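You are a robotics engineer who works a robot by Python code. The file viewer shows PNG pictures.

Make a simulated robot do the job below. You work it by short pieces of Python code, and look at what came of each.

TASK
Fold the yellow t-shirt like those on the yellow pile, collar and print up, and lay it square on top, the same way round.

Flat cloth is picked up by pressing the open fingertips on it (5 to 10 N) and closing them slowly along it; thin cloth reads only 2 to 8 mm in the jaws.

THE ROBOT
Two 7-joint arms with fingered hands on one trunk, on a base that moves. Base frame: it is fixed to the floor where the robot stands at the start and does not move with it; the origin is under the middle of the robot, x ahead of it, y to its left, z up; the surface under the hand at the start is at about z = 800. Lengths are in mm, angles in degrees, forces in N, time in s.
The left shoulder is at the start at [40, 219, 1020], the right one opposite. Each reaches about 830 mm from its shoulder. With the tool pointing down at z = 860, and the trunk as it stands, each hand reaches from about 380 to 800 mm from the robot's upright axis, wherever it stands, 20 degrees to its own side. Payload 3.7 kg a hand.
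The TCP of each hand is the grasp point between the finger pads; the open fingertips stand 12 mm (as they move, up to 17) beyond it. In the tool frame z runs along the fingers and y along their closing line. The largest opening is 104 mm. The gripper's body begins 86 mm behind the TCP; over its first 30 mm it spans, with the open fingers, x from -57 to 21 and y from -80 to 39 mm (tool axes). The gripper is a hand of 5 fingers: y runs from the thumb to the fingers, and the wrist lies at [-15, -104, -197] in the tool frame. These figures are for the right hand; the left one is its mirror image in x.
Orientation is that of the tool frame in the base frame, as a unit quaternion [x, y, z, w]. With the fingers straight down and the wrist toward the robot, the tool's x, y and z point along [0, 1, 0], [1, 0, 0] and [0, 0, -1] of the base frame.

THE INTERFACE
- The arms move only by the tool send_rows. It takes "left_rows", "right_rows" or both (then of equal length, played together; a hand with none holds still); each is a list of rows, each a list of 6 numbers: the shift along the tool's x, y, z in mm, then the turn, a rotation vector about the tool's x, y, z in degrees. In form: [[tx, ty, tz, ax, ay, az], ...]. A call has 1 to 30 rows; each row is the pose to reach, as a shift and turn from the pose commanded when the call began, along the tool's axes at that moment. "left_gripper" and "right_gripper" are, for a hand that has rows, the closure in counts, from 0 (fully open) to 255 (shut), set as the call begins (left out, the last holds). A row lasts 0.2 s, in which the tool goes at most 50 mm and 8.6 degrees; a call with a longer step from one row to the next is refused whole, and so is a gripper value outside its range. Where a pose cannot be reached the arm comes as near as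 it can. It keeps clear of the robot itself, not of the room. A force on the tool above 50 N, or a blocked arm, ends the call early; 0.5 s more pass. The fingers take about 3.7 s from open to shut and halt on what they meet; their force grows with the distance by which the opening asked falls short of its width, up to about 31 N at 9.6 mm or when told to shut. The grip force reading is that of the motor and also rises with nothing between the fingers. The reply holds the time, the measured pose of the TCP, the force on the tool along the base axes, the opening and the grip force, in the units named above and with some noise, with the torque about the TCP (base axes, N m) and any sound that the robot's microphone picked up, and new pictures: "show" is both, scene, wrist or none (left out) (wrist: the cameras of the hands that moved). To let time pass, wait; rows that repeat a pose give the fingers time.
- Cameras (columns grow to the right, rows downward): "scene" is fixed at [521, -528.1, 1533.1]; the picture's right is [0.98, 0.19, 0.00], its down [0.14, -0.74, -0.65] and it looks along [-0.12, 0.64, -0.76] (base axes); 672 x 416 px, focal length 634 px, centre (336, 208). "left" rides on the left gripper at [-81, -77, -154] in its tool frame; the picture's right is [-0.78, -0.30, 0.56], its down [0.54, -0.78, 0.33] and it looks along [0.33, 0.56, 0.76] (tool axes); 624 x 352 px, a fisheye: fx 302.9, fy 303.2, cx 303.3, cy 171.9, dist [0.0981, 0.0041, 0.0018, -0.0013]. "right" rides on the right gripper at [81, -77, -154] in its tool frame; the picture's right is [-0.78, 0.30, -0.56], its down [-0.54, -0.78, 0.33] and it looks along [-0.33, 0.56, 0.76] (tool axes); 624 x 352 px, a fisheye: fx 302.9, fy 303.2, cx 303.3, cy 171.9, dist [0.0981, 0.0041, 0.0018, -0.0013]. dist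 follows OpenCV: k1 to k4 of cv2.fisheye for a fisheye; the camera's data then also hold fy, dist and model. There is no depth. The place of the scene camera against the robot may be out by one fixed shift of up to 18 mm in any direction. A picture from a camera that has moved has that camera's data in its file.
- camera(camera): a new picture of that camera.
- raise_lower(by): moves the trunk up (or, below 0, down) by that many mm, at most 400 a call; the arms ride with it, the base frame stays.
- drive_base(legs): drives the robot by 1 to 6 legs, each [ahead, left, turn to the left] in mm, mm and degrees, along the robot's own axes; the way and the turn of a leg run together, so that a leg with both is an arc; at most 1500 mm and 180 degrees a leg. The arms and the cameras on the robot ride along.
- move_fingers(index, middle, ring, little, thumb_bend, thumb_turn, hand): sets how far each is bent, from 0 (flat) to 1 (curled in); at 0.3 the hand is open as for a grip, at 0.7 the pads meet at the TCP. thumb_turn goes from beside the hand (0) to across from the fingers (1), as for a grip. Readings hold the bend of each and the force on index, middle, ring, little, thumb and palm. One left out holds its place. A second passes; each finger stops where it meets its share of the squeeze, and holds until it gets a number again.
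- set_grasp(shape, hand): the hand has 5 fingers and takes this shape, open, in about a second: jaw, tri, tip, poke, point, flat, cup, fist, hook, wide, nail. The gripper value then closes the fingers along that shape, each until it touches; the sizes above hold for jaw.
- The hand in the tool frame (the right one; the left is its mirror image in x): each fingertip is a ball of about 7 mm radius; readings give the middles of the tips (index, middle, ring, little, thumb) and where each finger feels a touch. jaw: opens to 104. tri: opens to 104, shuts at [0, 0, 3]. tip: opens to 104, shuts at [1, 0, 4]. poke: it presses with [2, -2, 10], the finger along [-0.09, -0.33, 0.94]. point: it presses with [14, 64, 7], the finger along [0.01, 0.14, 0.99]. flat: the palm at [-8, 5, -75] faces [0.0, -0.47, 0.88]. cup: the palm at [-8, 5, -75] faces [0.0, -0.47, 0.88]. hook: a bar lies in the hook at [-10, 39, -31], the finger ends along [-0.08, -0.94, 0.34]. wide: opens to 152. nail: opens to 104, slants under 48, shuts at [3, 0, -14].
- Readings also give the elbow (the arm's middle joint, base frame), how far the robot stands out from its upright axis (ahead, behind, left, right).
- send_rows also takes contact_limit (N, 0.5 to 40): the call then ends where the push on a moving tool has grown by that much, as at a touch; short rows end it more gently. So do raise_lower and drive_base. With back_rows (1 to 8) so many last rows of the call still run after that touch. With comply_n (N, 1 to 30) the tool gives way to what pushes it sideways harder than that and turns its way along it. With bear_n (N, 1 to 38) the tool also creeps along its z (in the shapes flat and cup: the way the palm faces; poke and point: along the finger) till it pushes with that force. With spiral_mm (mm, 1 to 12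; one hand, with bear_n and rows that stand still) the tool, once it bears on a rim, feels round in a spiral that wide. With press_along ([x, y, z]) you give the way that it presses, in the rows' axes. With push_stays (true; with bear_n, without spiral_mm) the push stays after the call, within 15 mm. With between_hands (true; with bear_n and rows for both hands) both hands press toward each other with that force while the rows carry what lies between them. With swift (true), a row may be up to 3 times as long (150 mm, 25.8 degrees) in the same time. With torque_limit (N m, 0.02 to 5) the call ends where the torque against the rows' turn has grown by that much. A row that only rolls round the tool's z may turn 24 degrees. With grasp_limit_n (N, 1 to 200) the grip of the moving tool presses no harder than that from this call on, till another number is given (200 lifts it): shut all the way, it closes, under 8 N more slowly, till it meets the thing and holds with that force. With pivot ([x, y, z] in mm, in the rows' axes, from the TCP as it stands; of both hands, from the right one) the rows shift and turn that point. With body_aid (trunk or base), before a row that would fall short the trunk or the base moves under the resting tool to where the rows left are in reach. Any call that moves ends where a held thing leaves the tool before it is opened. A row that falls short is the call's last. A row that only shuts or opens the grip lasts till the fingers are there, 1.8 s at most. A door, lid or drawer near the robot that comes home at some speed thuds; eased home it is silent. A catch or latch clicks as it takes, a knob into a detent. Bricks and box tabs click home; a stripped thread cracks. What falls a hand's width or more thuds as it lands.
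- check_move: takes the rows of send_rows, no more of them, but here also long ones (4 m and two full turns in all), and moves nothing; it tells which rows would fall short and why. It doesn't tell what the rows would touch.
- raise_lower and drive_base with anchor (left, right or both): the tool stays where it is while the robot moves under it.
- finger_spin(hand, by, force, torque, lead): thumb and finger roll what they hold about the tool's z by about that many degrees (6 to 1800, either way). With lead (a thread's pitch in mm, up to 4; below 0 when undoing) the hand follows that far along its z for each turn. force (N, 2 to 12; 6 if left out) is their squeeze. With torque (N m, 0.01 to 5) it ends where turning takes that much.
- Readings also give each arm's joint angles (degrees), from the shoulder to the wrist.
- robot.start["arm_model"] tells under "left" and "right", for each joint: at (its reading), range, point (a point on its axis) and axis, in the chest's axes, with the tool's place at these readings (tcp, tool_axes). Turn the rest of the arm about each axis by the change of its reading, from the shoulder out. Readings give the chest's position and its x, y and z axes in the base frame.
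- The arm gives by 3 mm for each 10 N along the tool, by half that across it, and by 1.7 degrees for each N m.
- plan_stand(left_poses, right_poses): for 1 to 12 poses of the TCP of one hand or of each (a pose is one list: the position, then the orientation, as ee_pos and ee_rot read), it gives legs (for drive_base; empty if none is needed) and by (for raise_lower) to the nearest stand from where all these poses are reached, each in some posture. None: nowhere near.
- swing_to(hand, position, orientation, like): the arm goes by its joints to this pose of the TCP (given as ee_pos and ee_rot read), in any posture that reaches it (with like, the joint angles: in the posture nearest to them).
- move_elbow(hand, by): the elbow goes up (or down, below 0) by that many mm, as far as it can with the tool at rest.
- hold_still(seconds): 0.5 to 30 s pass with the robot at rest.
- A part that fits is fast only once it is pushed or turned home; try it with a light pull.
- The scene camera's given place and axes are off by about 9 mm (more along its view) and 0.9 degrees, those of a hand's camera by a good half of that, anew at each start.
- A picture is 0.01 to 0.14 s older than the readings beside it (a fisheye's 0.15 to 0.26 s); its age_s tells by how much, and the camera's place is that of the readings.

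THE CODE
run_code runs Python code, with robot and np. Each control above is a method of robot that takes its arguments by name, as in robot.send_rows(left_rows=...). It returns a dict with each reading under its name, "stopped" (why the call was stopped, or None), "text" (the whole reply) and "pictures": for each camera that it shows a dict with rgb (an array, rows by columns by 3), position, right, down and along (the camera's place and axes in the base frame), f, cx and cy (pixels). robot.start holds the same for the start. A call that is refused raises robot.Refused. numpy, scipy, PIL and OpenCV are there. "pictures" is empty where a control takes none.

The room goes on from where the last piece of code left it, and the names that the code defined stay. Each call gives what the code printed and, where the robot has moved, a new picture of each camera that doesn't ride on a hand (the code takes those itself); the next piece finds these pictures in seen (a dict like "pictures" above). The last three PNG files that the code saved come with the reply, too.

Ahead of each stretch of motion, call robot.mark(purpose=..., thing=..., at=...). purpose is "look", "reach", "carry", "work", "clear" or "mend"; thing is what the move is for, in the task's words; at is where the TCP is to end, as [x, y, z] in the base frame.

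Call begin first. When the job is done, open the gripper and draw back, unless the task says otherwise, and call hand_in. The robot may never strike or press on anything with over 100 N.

Request:
begin()

```text
The code runs in /workdir/runs/start0.
t: 0.0
left_ee_pos: [553.3, 110.9, 1102.7]
left_ee_rot: [0.707, 0.708, 0.001, 0.004]
left_ft_force: [0.0, 0.0, 0.0]
left_ft_torque: [0.0, 0.0, 0.0]
left_grip_width: 103.6
left_grasp_force: 0.0
left_shape: jaw
left_bend: [0.3, 0.3, 0.3, 0.3, 0.3, 0.97]
left_finger forces: [0.0, 0.0, 0.1, 0.0, 0.1, 0.0]
left_fingertips: [[-6.4, 57.5, 3.8], [10.8, 59.2, 3.8], [28.1, 60.4, 0.1], [43.2, 56.5, -19.6], [0.1, -58.8, 1.9]]
left_joint angles: [114.7, 25.1, -73.6, 77.2, 76.4, -97.7, 49.7]
left_elbow: [306.3, 336.0, 1148.0]
right_ee_pos: [354.4, -339.3, 1086.8]
right_ee_rot: [0.705, 0.71, 0.003, 0.0]
right_ft_force: [0.0, 0.0, 0.0]
right_ft_torque: [0.0, 0.0, 0.0]
right_grip_width: 103.6
right_grasp_force: 0.1
right_shape: jaw
right_bend: [0.3, 0.3, 0.3, 0.3, 0.3, 0.97]
right_finger forces: [0.1, 0.0, 0.0, 0.0, 0.0, 0.1]
right_fingertips: [[5.8, 58.6, 2.6], [-11.1, 58.7, 4.0], [-28.1, 58.7, 0.0], [-42.3, 57.5, -19.2], [0.2, -59.3, 2.1]]
right_joint angles: [148.6, 75.9, -97.7, 114.8, -79.5, 99.3, -140.8]
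right_elbow: [93.0, -522.1, 1100.8]
trunk travel left (down, up): [-257.0, 215.0]
robot x, y, heading: [-3.3, -1.4, -0.0]
stands out: [630.0, 420.0, 410.0, 590.0]
chest position: [1.1, -1.1, 1019.1]
chest axes: [[1.0, 0.0, -0.001], [0.0, 1.0, 0.0012], [0.001, -0.0012, 1.0]]
at 0 s; pictures: scene
```

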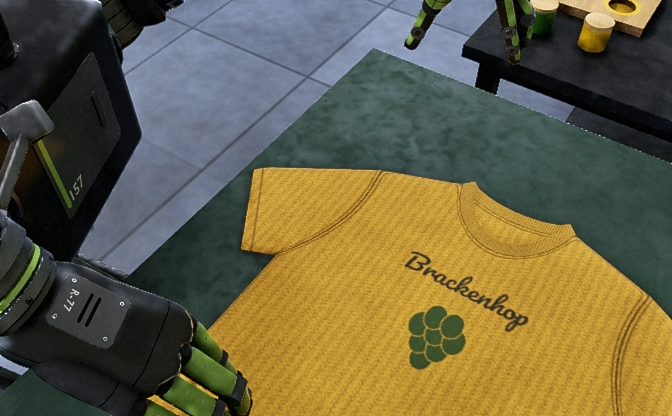

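```python
import numpy as np, cv2, json
from PIL import Image
print(robot.start.keys())
print(robot.start['arm_model'])
print(robot.start['text'])
P={}
for c in ['scene','left','right']:
    r=robot.camera(camera=c)
    p=r['pictures'][c]; P[c]=p
    print(c,{k:v for k,v in p.items() if k!='rgb'})
    Image.fromarray(p['rgb']).resize((p['rgb'].shape[1]*2,p['rgb'].shape[0]*2),Image.LANCZOS).save(f'{c}0.png')
```

```text
dict_keys(['stopped', 'text', 't', 'left_ee_pos', 'left_ee_rot', 'left_ft_force', 'left_ft_torque', 'left_grip_width', 'left_grasp_force', 'left_shape', 'left_bend', 'left_finger forces', 'left_fingertips', 'left_joint angles', 'left_elbow', 'right_ee_pos', 'right_ee_rot', 'right_ft_force', 'right_ft_torque', 'right_grip_width', 'right_grasp_force', 'right_shape', 'right_bend', 'right_finger forces', 'right_fingertips', 'right_joint angles', 'right_elbow', 'trunk travel left (down, up)', 'robot x, y, heading', 'stands out', 'chest position', 'chest axes', 'pictures', 'arm_model'])
{'left': {'at': [114.68, 25.11, -73.59, 77.17, 76.36, -97.69, 49.72], 'range': [[-66.0, 170.0], [-23.0, 147.0], [-147.0, 147.0], [2.0, 144.0], [-164.0, 164.0], [-115.0, 115.0], [-172.0, 172.0]], 'point': [[39.0, 151.9, 0.4], [39.0, 220.4, 0.4], [117.2, 260.8, 36.4], [304.9, 337.7, 129.0], [359.9, 279.4, 181.4], [445.0, 129.7, 281.2], [478.5, 129.4, 237.6]], 'axis': [[0.0, -1.0, 0.0012], [-0.4185, 0.0011, 0.9082], [-0.8224, -0.4248, -0.3784], [0.5103, -0.2568, -0.8207], [-0.4278, 0.7521, -0.5014], [-0.6046, -0.6504, -0.4598], [-0.6086, 0.0049, 0.7935]], 'slides': [False, False, False, False, False, False, False], 'tcp': [551.2, 113.4, 85.0], 'tool_axes': [[-0.0012, 1.0, -0.007], [1.0, 0.0013, 0.0085], [0.0085, -0.007, -0.9999]]}, 'right': {'at': [148.64, 75.88, -97.71, 114.82, -79.51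, 99.35, -140.77], 'range': [[-66.0, 170.0], [-23.0, 147.0], [-147.0, 147.0], [2.0, 144.0], [-164.0, 164.0], [-115.0, 115.0], [-172.0, 172.0]], 'point': [[39.0, -149.4, 0.8], [39.0, -217.9, 0.9], [51.0, -310.2, 20.8], [91.4, -520.6, 82.4], [146.1, -477.4, 148.1], [246.5, -352.5, 266.4], [279.9, -352.2, 222.7]], 'axis': [[0.0, -1.0, 0.0012], [0.8544, -0.0006, -0.5195], [0.1267, -0.9695, 0.2096], [-0.7791, 0.0335, 0.626], [0.5041, 0.6272, 0.5938], [-0.5084, 0.7713, -0.3831], [0.6071, 0.0054, -0.7946]], 'slides': [False, False, False, False, False, False, False], 'tcp': [352.1, -336.5, 69.8], 'tool_axes': [[-0.0075, 1.0, 0.0011], [0.9999, 0.0075, 0.0066], [0.0066, 0.0011, -1.0]]}}
t: 0.0
left_ee_pos: [553.3, 110.9, 1102.7]
left_ee_rot: [0.707, 0.708, 0.001, 0.004]
left_ft_force: [0.0, 0.0, 0.0]
left_ft_torque: [0.0, 0.0, 0.0]
left_grip_width: 103.6
left_grasp_force: 0.0
left_shape: jaw
left_bend: [0.3, 0.3, 0.3, 0.3, 0.3, 0.97]
left_finger forces: [0.0, 0.0, 0.1, 0.0, 0.1, 0.0]
left_fingertips: [[-6.4, 57.5, 3.8], [10.8, 59.2, 3.8], [28.1, 60.4, 0.1], [43.2, 56.5, -19.6], [0.1, -58.8, 1.9]]
left_joint angles: [114.7, 25.1, -73.6, 77.2, 76.4, -97.7, 49.7]
left_elbow: [306.3, 336.0, 1148.0]
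right_ee_pos: [354.4, -339.3, 1086.8]
right_ee_rot: [0.705, 0.71, 0.003, 0.0]
right_ft_force: [0.0, 0.0, 0.0]
right_ft_torque: [0.0, 0.0, 0.0]
right_grip_width: 103.6
right_grasp_force: 0.1
right_shape: jaw
right_bend: [0.3, 0.3, 0.3, 0.3, 0.3, 0.97]
right_finger forces: [0.1, 0.0, 0.0, 0.0, 0.0, 0.1]
right_fingertips: [[5.8, 58.6, 2.6], [-11.1, 58.7, 4.0], [-28.1, 58.7, 0.0], [-42.3, 57.5, -19.2], [0.2, -59.3, 2.1]]
right_joint angles: [148.6, 75.9, -97.7, 114.8, -79.5, 99.3, -140.8]
right_elbow: [93.0, -522.1, 1100.8]
trunk travel left (down, up): [-257.0, 215.0]
robot x, y, heading: [-3.3, -1.4, -0.0]
stands out: [630.0, 420.0, 410.0, 590.0]
chest position: [1.1, -1.1, 1019.1]
chest axes: [[1.0, 0.0, -0.001], [0.0, 1.0, 0.0012], [0.001, -0.0012, 1.0]]
scene {'position': array([ 521. , -528.1, 1533.1]), 'right': array([0.9824, 0.187 , 0.    ]), 'down': array([ 0.1415, -0.7432, -0.6539]), 'along': array([-0.1223,  0.6424, -0.7566]), 'f': 634.5, 'cx': 336.0, 'cy': 208.0, 'age_s': 0.052}
left {'position': array([ 475.8,   29.2, 1256.2]), 'right': array([-0.2901, -0.7797, -0.5549]), 'down': array([-0.7749,  0.5316, -0.3419]), 'along': array([ 0.5616,  0.3307, -0.7585]), 'f': 302.9, 'cx': 303.3, 'cy': 171.9, 'fy': 303.2, 'dist': array([ 0.0981,  0.0041,  0.0018, -0.0013]), 'model': 'fisheye', 'age_s': 0.184}
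right {'position': array([ 276.3, -259.8, 1240.4]), 'right': array([ 0.2988, -0.7752,  0.5565]), 'down': array([-0.7704, -0.5401, -0.3388]), 'along': array([ 0.5632, -0.3275, -0.7587]), 'f': 302.9, 'cx': 303.3, 'cy': 171.9, 'fy': 303.2, 'dist': array([ 0.0981,  0.0041,  0.0018, -0.0013]), 'model': 'fisheye', 'age_s': 0.192}
at 0 s; pictures: scene0.png, left0.png, right0.png
```

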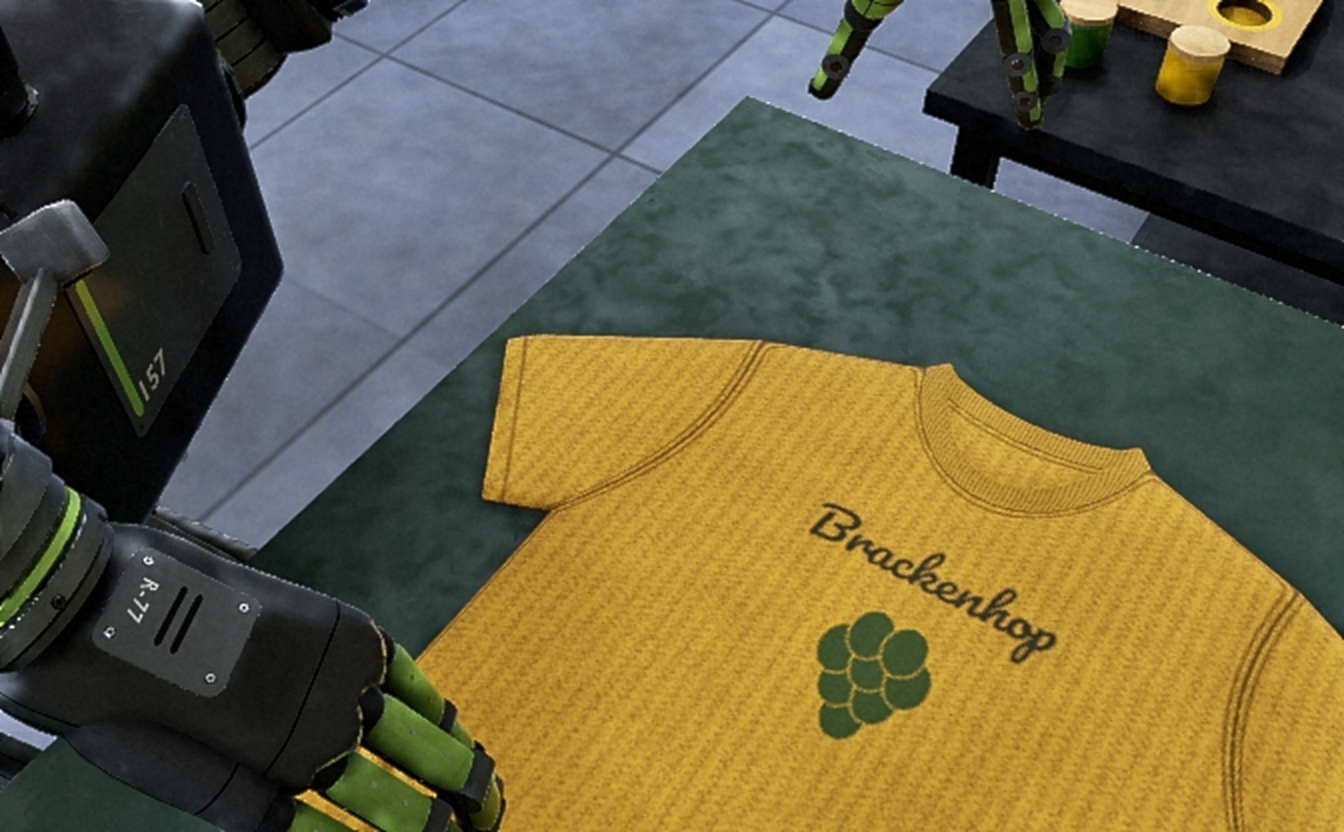

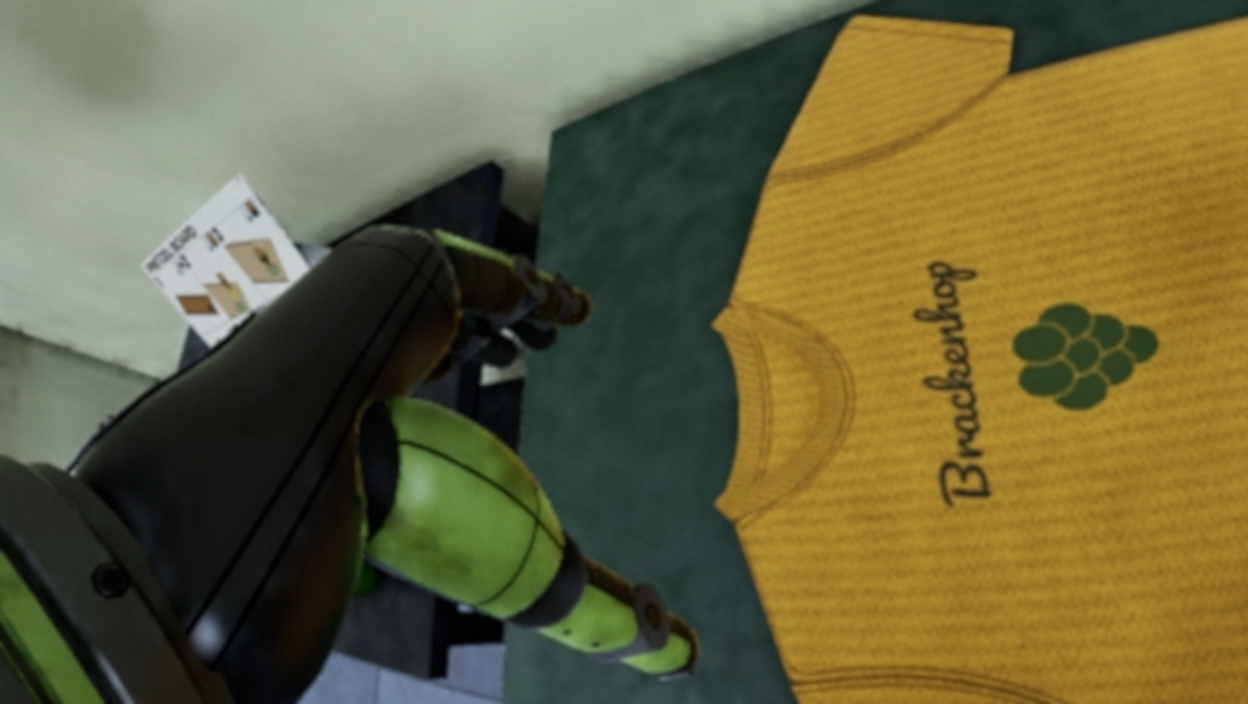

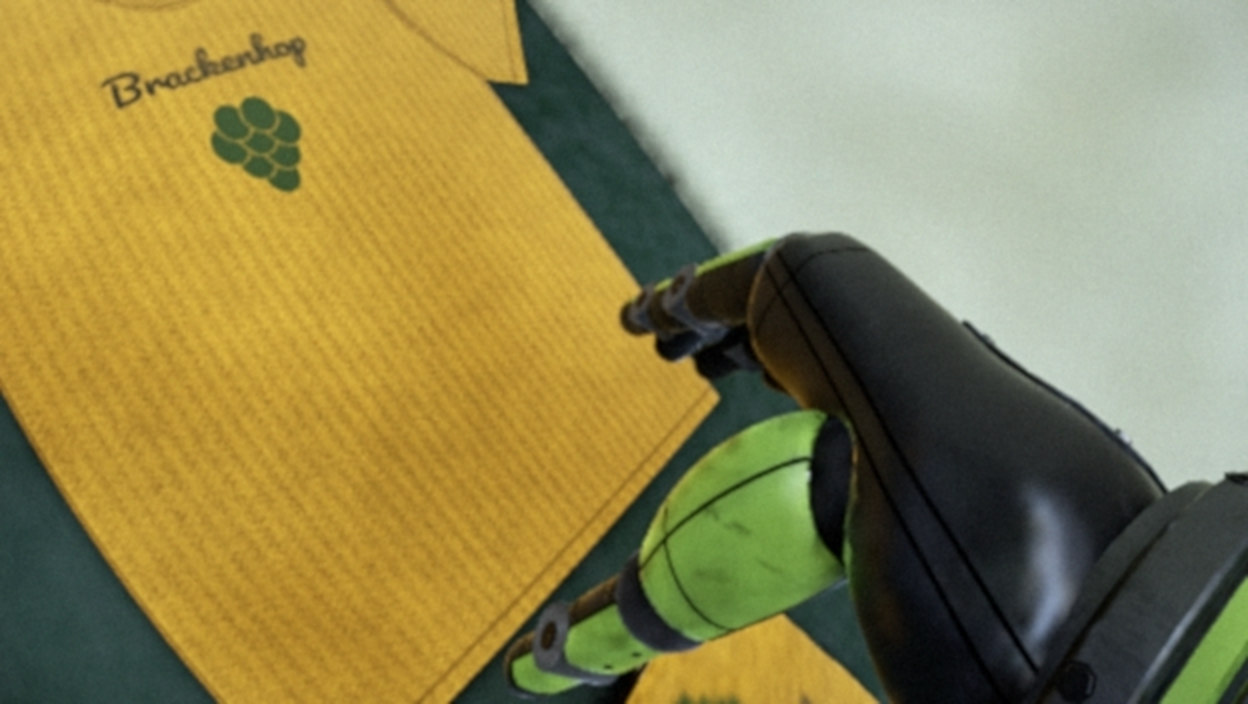

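```python
def proj(p,X):
    X=np.asarray(X,float); d=X-p['position']
    x=d@p['right']; y=d@p['down']; z=d@p['along']
    if p.get('model')=='fisheye':
        r=np.hypot(x,y); th=np.arctan2(r,z); k=p['dist']
        thd=th*(1+k[0]*th**2+k[1]*th**4+k[2]*th**6+k[3]*th**8)
        s=thd/np.maximum(r,1e-9)
        u=p['f']*x*s+p['cx']; v=p['fy']*y*s+p['cy']
        bad=th>1.4
    else:
        u=p['f']*x/z+p['cx']; v=p['f']*y/z+p['cy']; bad=z<=0
    u=np.where(bad,-1e4,u); v=np.where(bad,-1e4,v)
    return np.stack([u,v],-1)
def ray(p,u,v):
    if p.get('model')=='fisheye':
        a=(u-p['cx'])/p['f']; b=(v-p['cy'])/p['fy']; thd=np.hypot(a,b); th=thd; k=p['dist']
        for _ in range(30):
            th=thd/(1+k[0]*th**2+k[1]*th**4+k[2]*th**6+k[3]*th**8)
        s=np.sin(th)/max(thd,1e-9)
        d=p['right']*a*s+p['down']*b*s+p['along']*np.cos(th)
    else:
        d=p['right']*(u-p['cx'])/p['f']+p['down']*(v-p['cy'])/p['f']+p['along']
    return d/np.linalg.norm(d)
def bp(p,u,v,z=800):
    d=ray(p,u,v); return p['position']+d*(z-p['position'][2])/d[2]
def ortho(p,z=800,xr=(150,1150),yr=(-1000,500),s=1.0,grid=True):
    # image: up=+x, left=+y
    xs=np.arange(xr[1],xr[0],-1/s); ys=np.arange(yr[1],yr[0],-1/s)
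    Y,X=np.meshgrid(ys,xs)
    uv=proj(p,np.stack([X,Y,np.full_like(X,z)],-1)).astype(np.float32)
    im=cv2.remap(p['rgb'],uv[...,0],uv[...,1],cv2.INTER_CUBIC)
    if grid: im=drawgrid(im,xr,yr,s)
    return im
def drawgrid(im,xr,yr,s,step=100):
    im=im.copy(); ov=im.copy()
    for x in range(int(np.ceil(xr[0]/step))*step,int(xr[1])+1,step):
        r=int(round((xr[1]-x)*s)); cv2.line(ov,(0,r),(im.shape[1],r),(255,255,255),1)
    for y in range(int(np.ceil(yr[0]/step))*step,int(yr[1])+1,step):
        c=int(round((yr[1]-y)*s)); cv2.line(ov,(c,0),(c,im.shape[0]),(255,255,255),1)
    im=cv2.addWeighted(ov,0.35,im,0.65,0)
    for x in range(int(np.ceil(xr[0]/step))*step,int(xr[1])+1,step):
        r=int(round((xr[1]-x)*s)); cv2.putText(im,str(x),(2,r-2),0,0.45,(255,80,80),1)
    for y in range(int(np.ceil(yr[0]/step))*step,int(yr[1])+1,step):
        c=int(round((yr[1]-y)*s)); cv2.putText(im,str(y),(c+2,12),0,0.45,(255,80,80),1)
    return im
def save(im,n): Image.fromarray(im).save(n)
for c in P: save(ortho(P[c],s=0.9),f'o_{c}.png')
```

```text
at 0 s; pictures: o_scene.png, o_left.png, o_right.png
```

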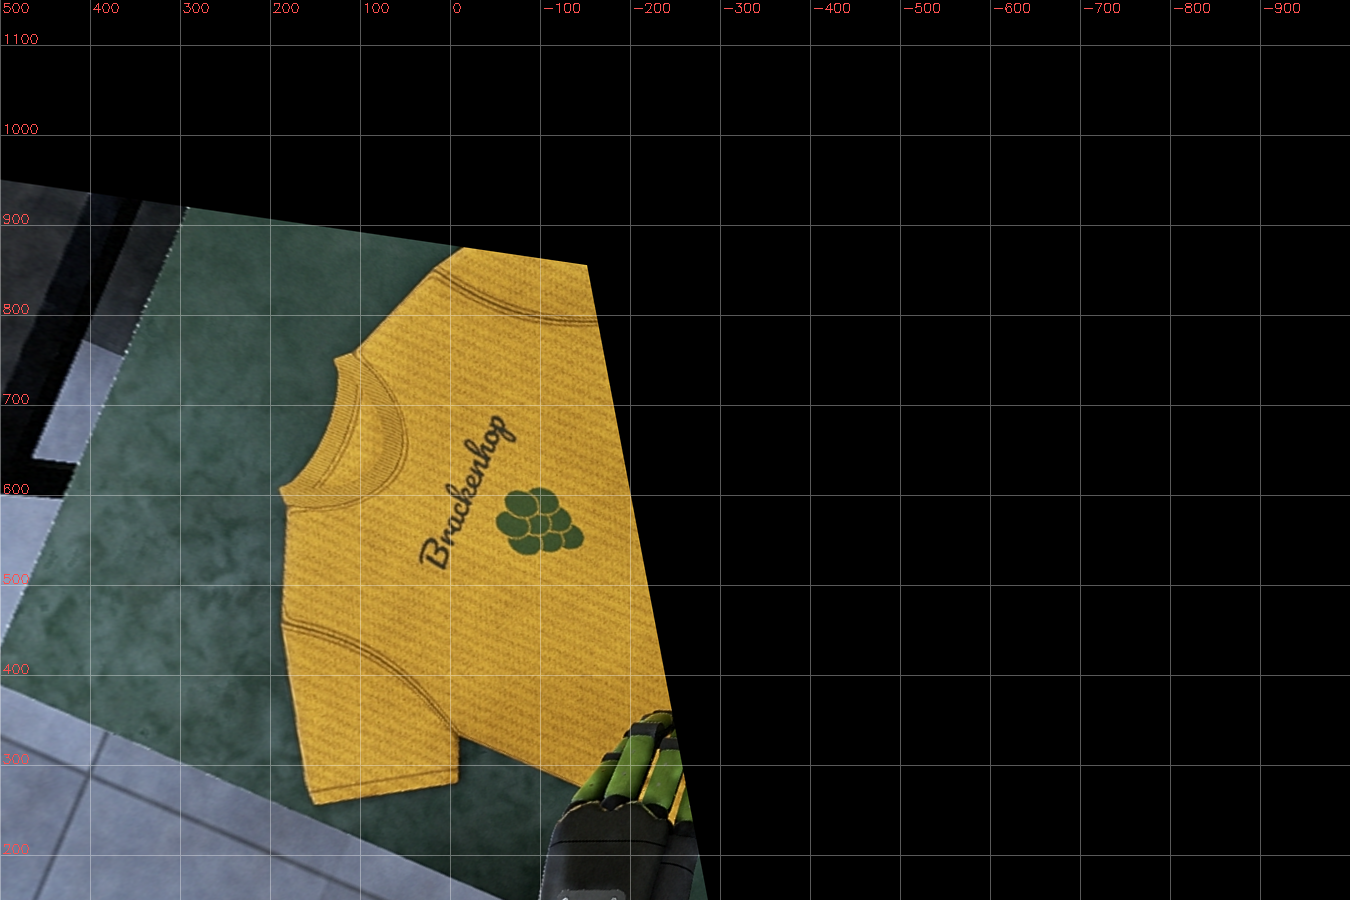

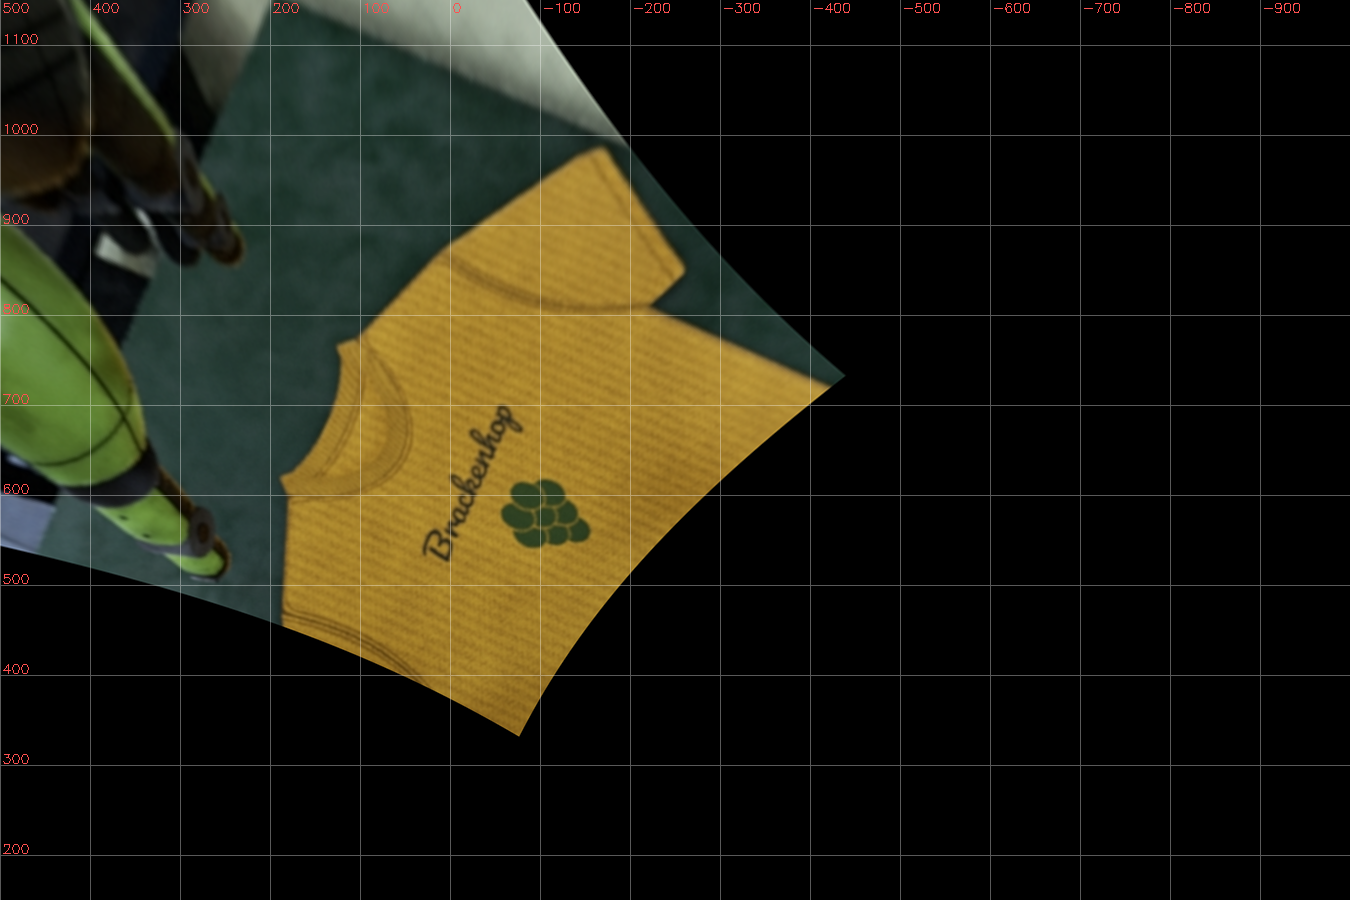

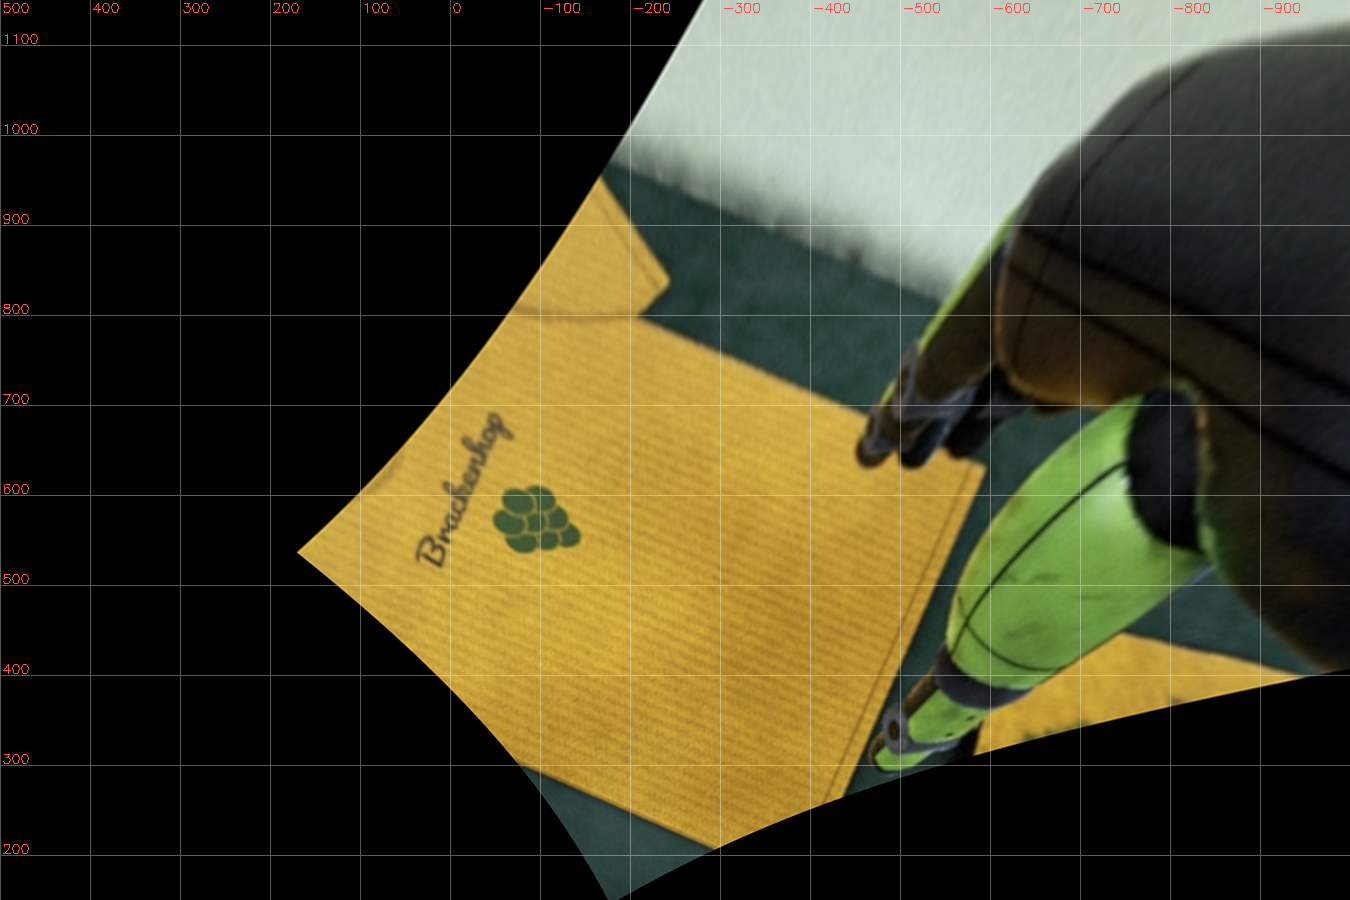

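```python
from scipy.spatial.transform import Rotation as Rot, Slerp
from scipy.interpolate import PchipInterpolator, CubicSpline
ps=P['scene']
a=bp(ps,374,48.5); b=bp(ps,130,276); c=bp(ps,671,162)
print('corner',a,'near edge dir',np.degrees(np.arctan2(*(a-b)[[1,0]]))-90,'left edge',np.degrees(np.arctan2(*(c-a)[[1,0]])))
TH=np.radians(-23.2)
RT=Rot.from_euler('z',TH); MT=RT.as_matrix()
def T2B(p): return np.asarray(p,float)@MT.T
def B2T(p): return np.asarray(p,float)@MT
def orthoT(p,z=800,ur=(100,1050),vr=(-1000,600),s=0.85,grid=True):
    us=ur[1]-np.arange(int((ur[1]-ur[0])*s))/s; vs=vr[1]-np.arange(int((vr[1]-vr[0])*s))/s
    V,U=np.meshgrid(vs,us)
    uv=proj(p,T2B(np.stack([U,V,np.full_like(U,z)],-1))).astype(np.float32)
    im=cv2.remap(p['rgb'],uv[...,0],uv[...,1],cv2.INTER_CUBIC)
    if grid: im=drawgrid(im,ur,vr,s)
    return im
for c in P: save(orthoT(P[c],vr=(-700,650),s=1.0),f'o_{c}.png')
```

```text
corner [398.40737361 512.24253402 800.        ] near edge dir -23.21514274759707 left edge -22.72671690099875
at 0 s; pictures: o_scene.png, o_left.png, o_right.png
```

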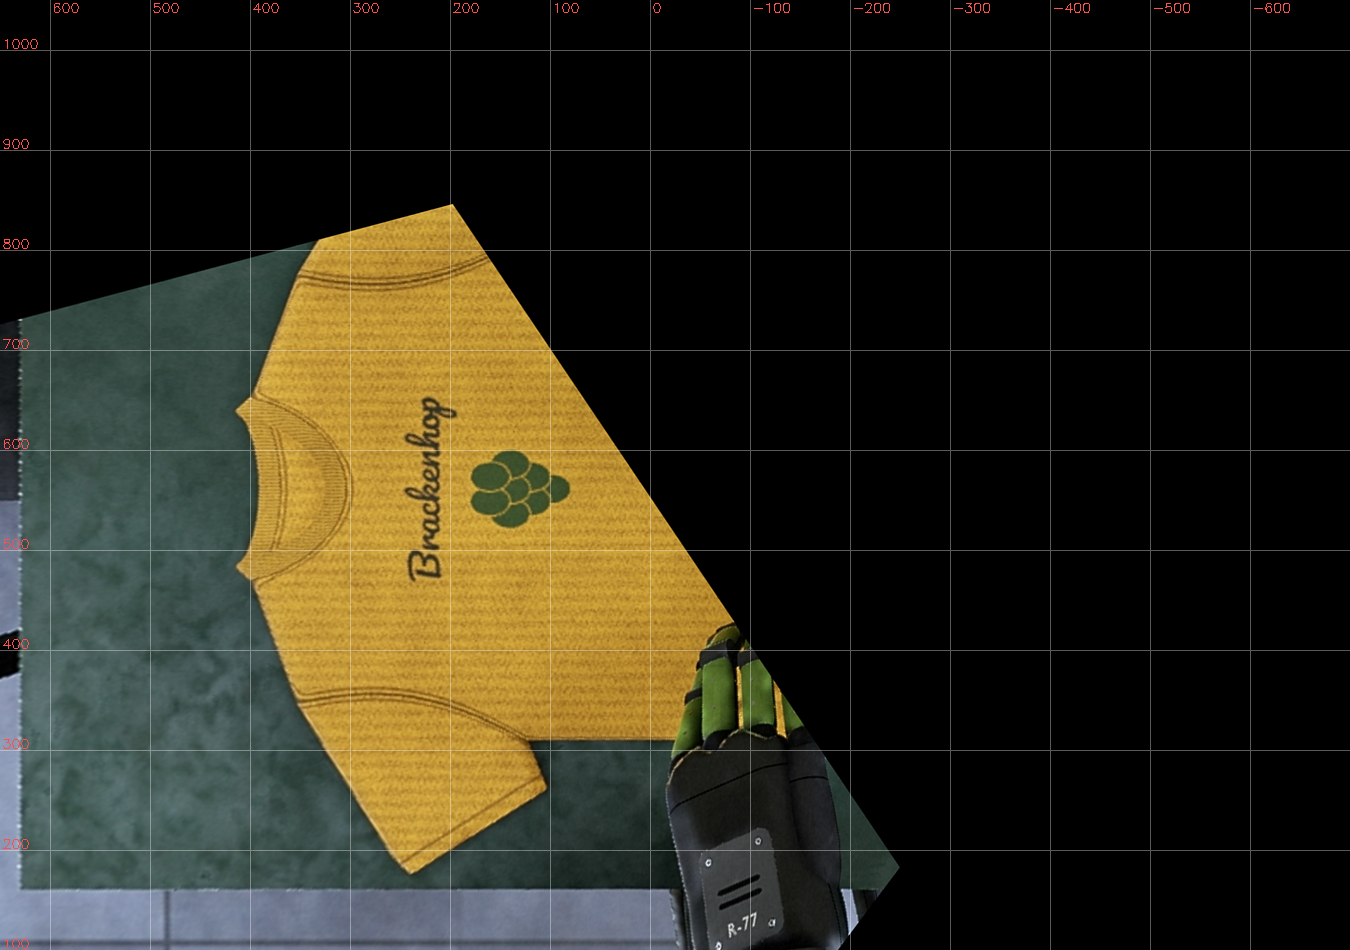

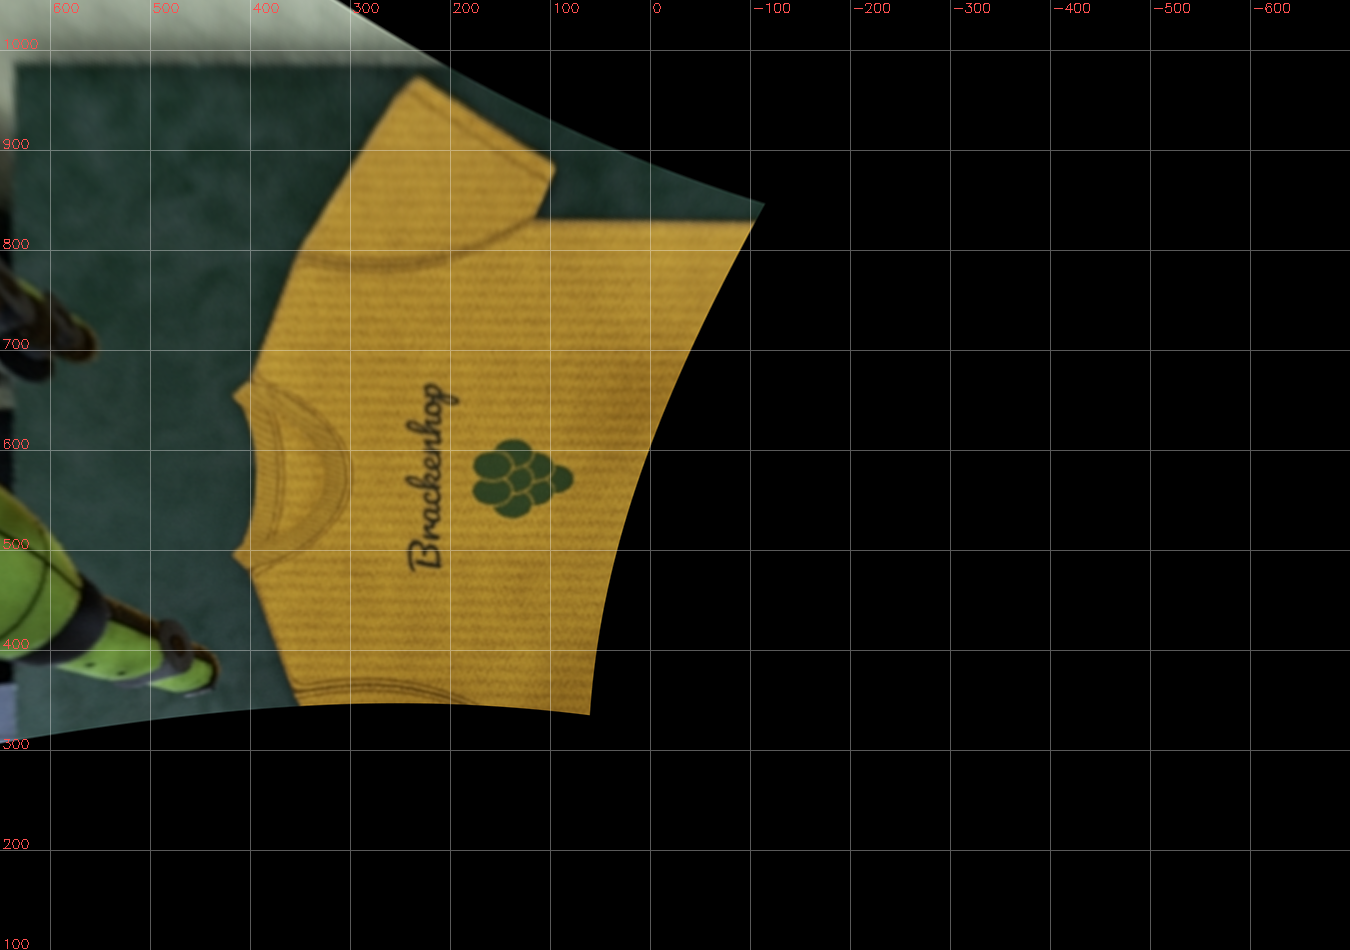

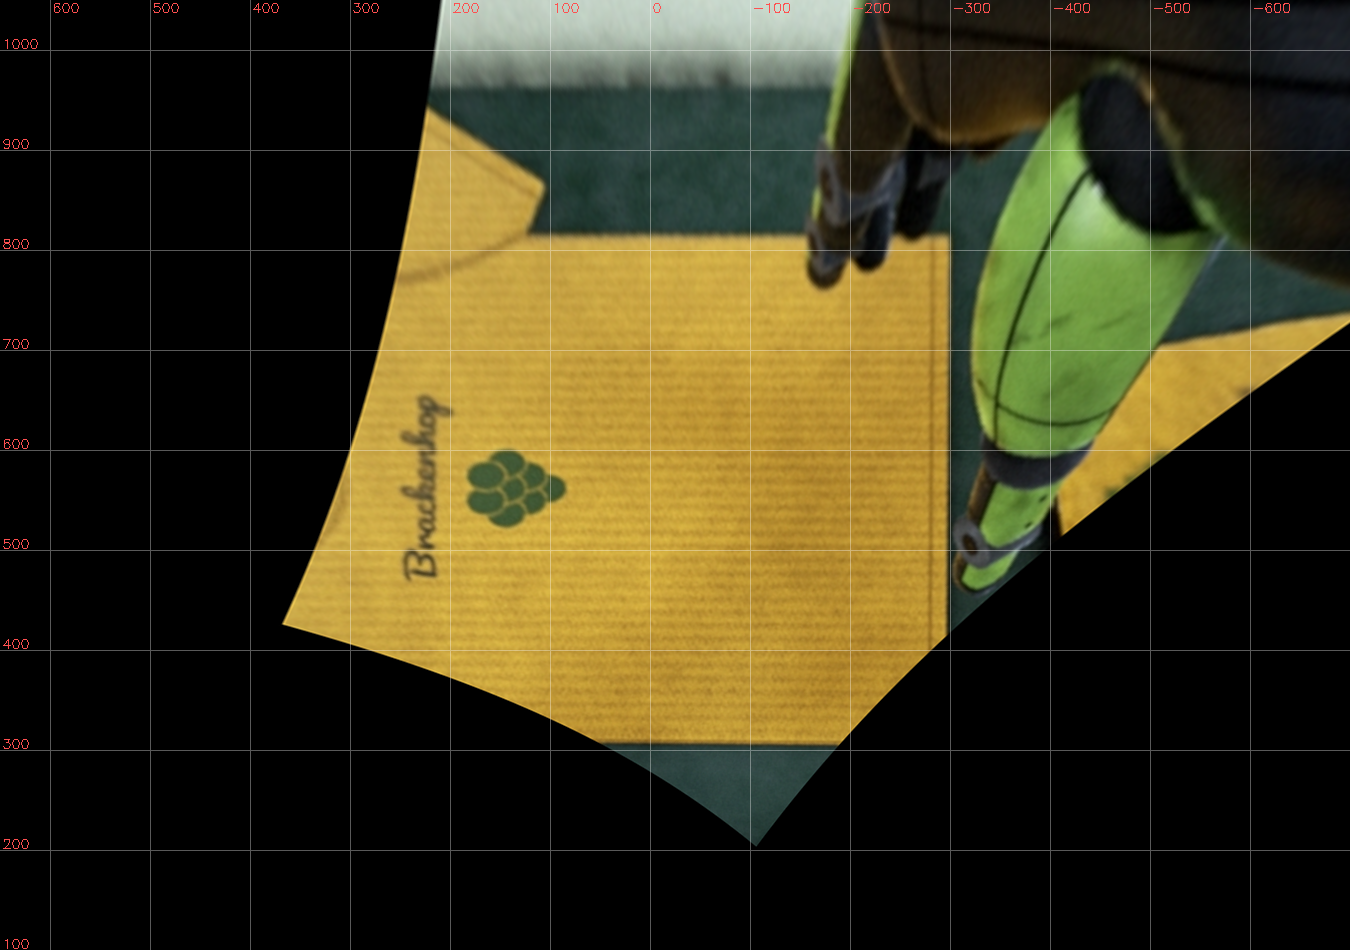

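```python
S=dict(robot.start)
def upd(r):
    for k,v in r.items():
        if k not in('pictures',): S[k]=v
    return r
R0=Rot.from_matrix(np.array([[0,1,0],[1,0,0],[0,0,-1]],float).T)
def ori(yaw=0,pitch=0,roll=0):
    # table frame. yaw about z; pitch>0: fingers lean along hand's forward; roll>0: fingers lean to hand's left
    return Rot.from_euler('z',yaw,degrees=True)*Rot.from_euler('y',-pitch,degrees=True)*Rot.from_euler('x',roll,degrees=True)*R0
def pose(h):
    return B2T(S[h+'_ee_pos']), RT.inv()*Rot.from_quat(S[h+'_ee_rot'])
def ypr(R):
    e=(R*R0.inv()).as_euler('ZYX',degrees=True); return np.round([e[0],-e[1],e[2]],1)
def status():
    for h in('left','right'):
        p,R=pose(h)
        print(h,np.round(p,1),ypr(R),'F',np.round(B2T(S[h+'_ft_force']),1),'w',S[h+'_grip_width'],'gf',S[h+'_grasp_force'],'ff',S[h+'_finger forces'],'q',np.round(S[h+'_joint angles']),'elb',np.round(B2T(S[h+'_elbow'])))
    x,y,hd=S['robot x, y, heading']; print('base',np.round(B2T([x,y,0])[:2],1),round(hd-np.degrees(TH),1),'chest z',S['chest position'][2],'t',S['t'],'stopped',S.get('stopped'))
def torows(h,poses,start=None):
    p0,Ra=start if start is not None else pose(h)
    return [[*map(float,Ra.inv().apply(np.asarray(p)-p0)),*map(float,np.degrees((Ra.inv()*R).as_rotvec()))] for p,R in poses]
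def mark(purpose,thing,at): robot.mark(purpose=purpose,thing=thing,at=[float(x) for x in np.round(T2B(at),0)])
def drive_to(u,v,hd=0,**kw):
    x,y,h=S['robot x, y, heading']; tgt=T2B([u,v,0]); dth=np.degrees(TH)+hd-h
    d=Rot.from_euler('z',-h,degrees=True).apply(tgt-np.array([x,y,0]))
    t=np.radians(dth)
    if abs(t)>1e-3:
        A=np.array([[np.sin(t),-(1-np.cos(t))],[1-np.cos(t),np.sin(t)]])/t
        d[:2]=np.linalg.solve(A,d[:2])
    return upd(robot.drive_base(legs=[[float(d[0]),float(d[1]),float(dth)]],**kw))
status()
mark('reach','yellow t-shirt',[556,157,1103])
r=drive_to(0,45,0)
print(r['text']); status()
print({k:v for k,v in r['pictures']['scene'].items() if k!='rgb'})
P1={}
for c in ['left','right']:
    p=robot.camera(camera=c)['pictures'][c]; P1[c]=p
    Image.fromarray(p['rgb']).resize((1248,704),Image.LANCZOS).save(f'{c}1.png')
```

```text
left [ 464.9  319.9 1102.7] [23.3  0.4 -0.2] F [0. 0. 0.] w 103.6 gf 0.0 ff [0.0, 0.0, 0.1, 0.0, 0.1, 0.0] q [115.  25. -74.  77.  76. -98.  50.] elb [ 149.  429. 1148.]
right [ 459.4 -172.2 1086.8] [23.6  0.2  0.2] F [0. 0. 0.] w 103.6 gf 0.1 ff [0.1, 0.0, 0.0, 0.0, 0.0, 0.1] q [ 149.   76.  -98.  115.  -80.   99. -141.] elb [ 291. -443. 1101.]
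base [-2.5 -2.6] 23.2 chest z 1019.1 t 0.0 stopped None
t: 2.0
left_ee_pos: [573.8, -72.8, 1103.1]
left_ee_rot: [0.834, 0.552, 0.0, 0.003]
left_ft_force: [0.2, 0.2, 0.1]
left_ft_torque: [-0.02, 0.04, -0.02]
left_grip_width: 103.6
left_grasp_force: 0.0
left_shape: jaw
left_bend: [0.3, 0.3, 0.3, 0.3, 0.3, 0.97]
left_finger forces: [0.0, 0.1, 0.0, 0.0, 0.1, 0.0]
left_fingertips: [[-6.4, 57.5, 3.8], [10.8, 59.2, 3.8], [28.1, 60.4, 0.1], [43.2, 56.5, -19.6], [0.1, -58.8, 1.9]]
left_joint angles: [114.7, 25.1, -73.6, 77.1, 76.4, -97.8, 49.7]
left_elbow: [434.9, 231.1, 1147.7]
right_ee_pos: [213.7, -408.2, 1086.9]
right_ee_rot: [0.833, 0.554, 0.003, 0.0]
right_ft_force: [0.1, 0.0, 0.1]
right_ft_torque: [0.0, 0.02, 0.0]
right_grip_width: 103.6
right_grasp_force: 0.2
right_shape: jaw
right_bend: [0.3, 0.3, 0.3, 0.3, 0.3, 0.97]
right_finger forces: [0.0, 0.1, 0.0, 0.0, 0.0, 0.0]
right_fingertips: [[5.8, 58.6, 2.6], [-11.1, 58.7, 4.0], [-28.1, 58.7, 0.0], [-42.3, 57.5, -19.2], [0.2, -59.3, 2.1]]
right_joint angles: [148.6, 75.9, -97.7, 114.8, -79.5, 99.4, -140.8]
right_elbow: [-99.0, -473.8, 1101.0]
trunk travel left (down, up): [-257.0, 215.0]
robot x, y, heading: [21.0, 41.2, -23.0]
stands out: [630.0, 420.0, 410.0, 590.0]
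chest position: [21.9, 41.2, 1019.4]
chest axes: [[0.9196, -0.3928, -0.0009], [0.3928, 0.9196, 0.001], [0.0004, -0.0013, 1.0]]
left [ 556.1  159.1 1103.1] [ 0.2  0.3 -0.2] F [0.1 0.3 0.1] w 103.6 gf 0.0 ff [0.0, 0.1, 0.0, 0.0, 0.1, 0.0] q [115.  25. -74.  77.  76. -98.  50.] elb [ 309.  384. 1148.]
right [ 357.2 -291.  1086.9] [0.5 0.2 0.3] F [0.1 0.  0.1] w 103.6 gf 0.2 ff [0.0, 0.1, 0.0, 0.0, 0.0, 0.0] q [ 149.   76.  -98.  115.  -80.   99. -141.] elb [  96. -474. 1101.]
base [ 3.1 46.1] 0.2 chest z 1019.4 t 2.0 stopped None
{'position': array([ 521. , -528.1, 1533.1]), 'right': array([0.9824, 0.187 , 0.    ]), 'down': array([ 0.1415, -0.7432, -0.6539]), 'along': array([-0.1223,  0.6424, -0.7566]), 'f': 634.5, 'cx': 336.0, 'cy': 208.0, 'age_s': 0.051}
at 2 s; pictures: scene, left1.png, right1.png
```

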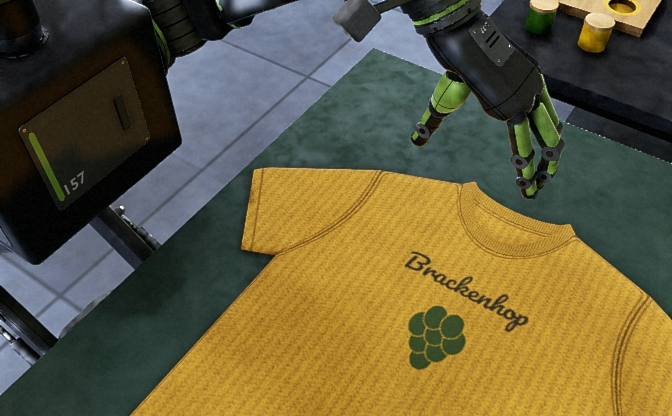

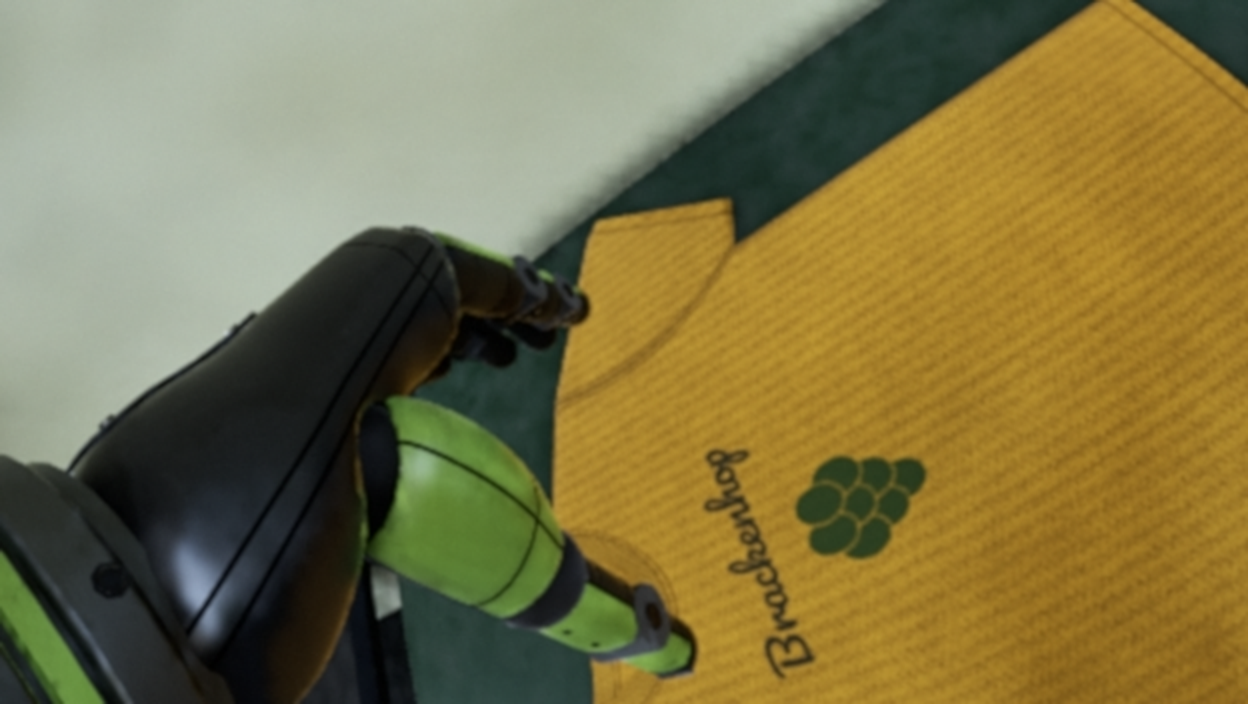

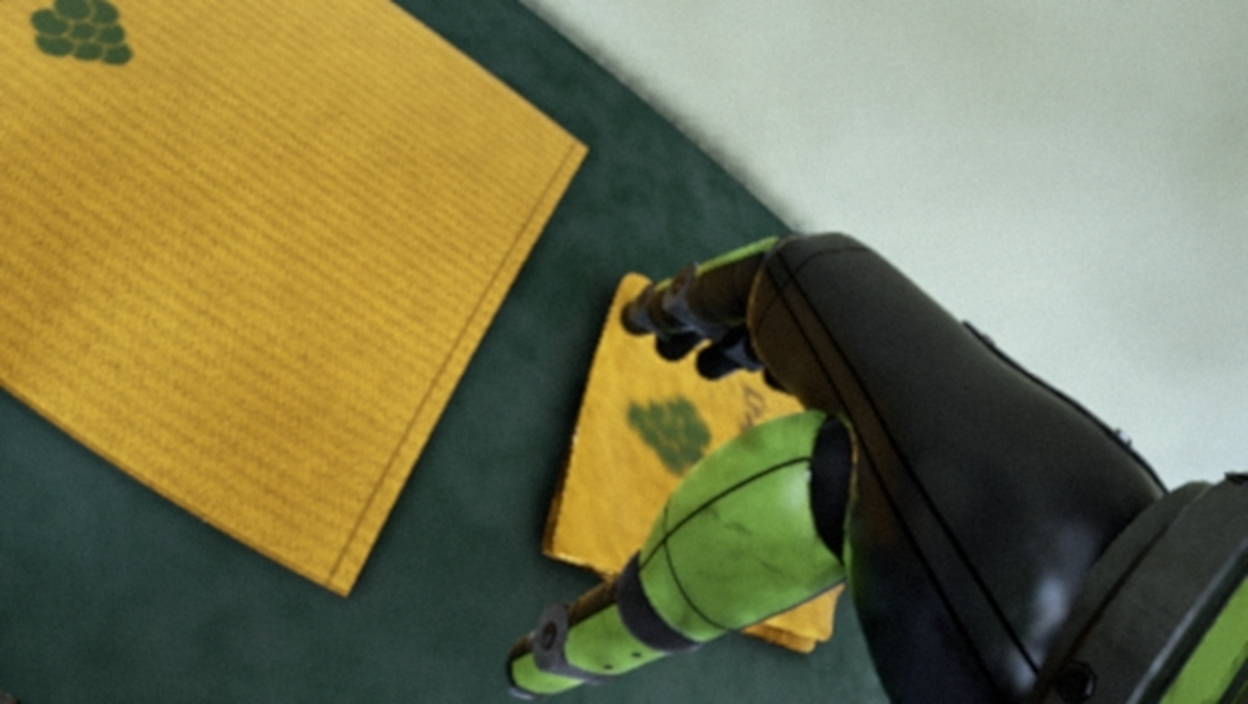

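```python
save(orthoT(P1['right'],z=830,ur=(200,900),vr=(-1000,-200),s=1.4),'o_right.png')
def check(left=None,right=None):
    kw={}
    if left is not None: kw['left_rows']=torows('left',left)
    if right is not None: kw['right_rows']=torows('right',right)
    r=robot.check_move(**kw); print(r['text']); return r
r=check(right=[([440,-560,1100],ori(-50))])
r=check(right=[([480,-520,1100],ori(-60))])
r=check(right=[([700,-275,812],ori(0))],left=[([700,355,812],ori(0))])
```

```text
every row is in reach
right fingertips at the last pose, as now bent (base frame): [[206.0, -741.0, 1099.0], [190.0, -747.0, 1098.0], [174.0, -752.0, 1102.0], [159.0, -754.0, 1121.0], [167.0, -631.0, 1099.0]]
every row is in reach
right fingertips at the last pose, as now bent (base frame): [[249.0, -723.0, 1099.0], [232.0, -726.0, 1098.0], [215.0, -728.0, 1102.0], [200.0, -728.0, 1121.0], [229.0, -607.0, 1099.0]]
every row is in reach
left fingertips at the last pose, as now bent (base frame): [[834.0, 23.0, 810.0], [842.0, 38.0, 809.0], [849.0, 53.0, 813.0], [852.0, 68.0, 832.0], [729.0, 74.0, 811.0]]
right fingertips at the last pose, as now bent (base frame): [[591.0, -545.0, 810.0], [585.0, -561.0, 810.0], [578.0, -577.0, 814.0], [570.0, -590.0, 833.0], [481.0, -505.0, 811.0]]
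at 2 s; pictures: scene, o_right.png
```

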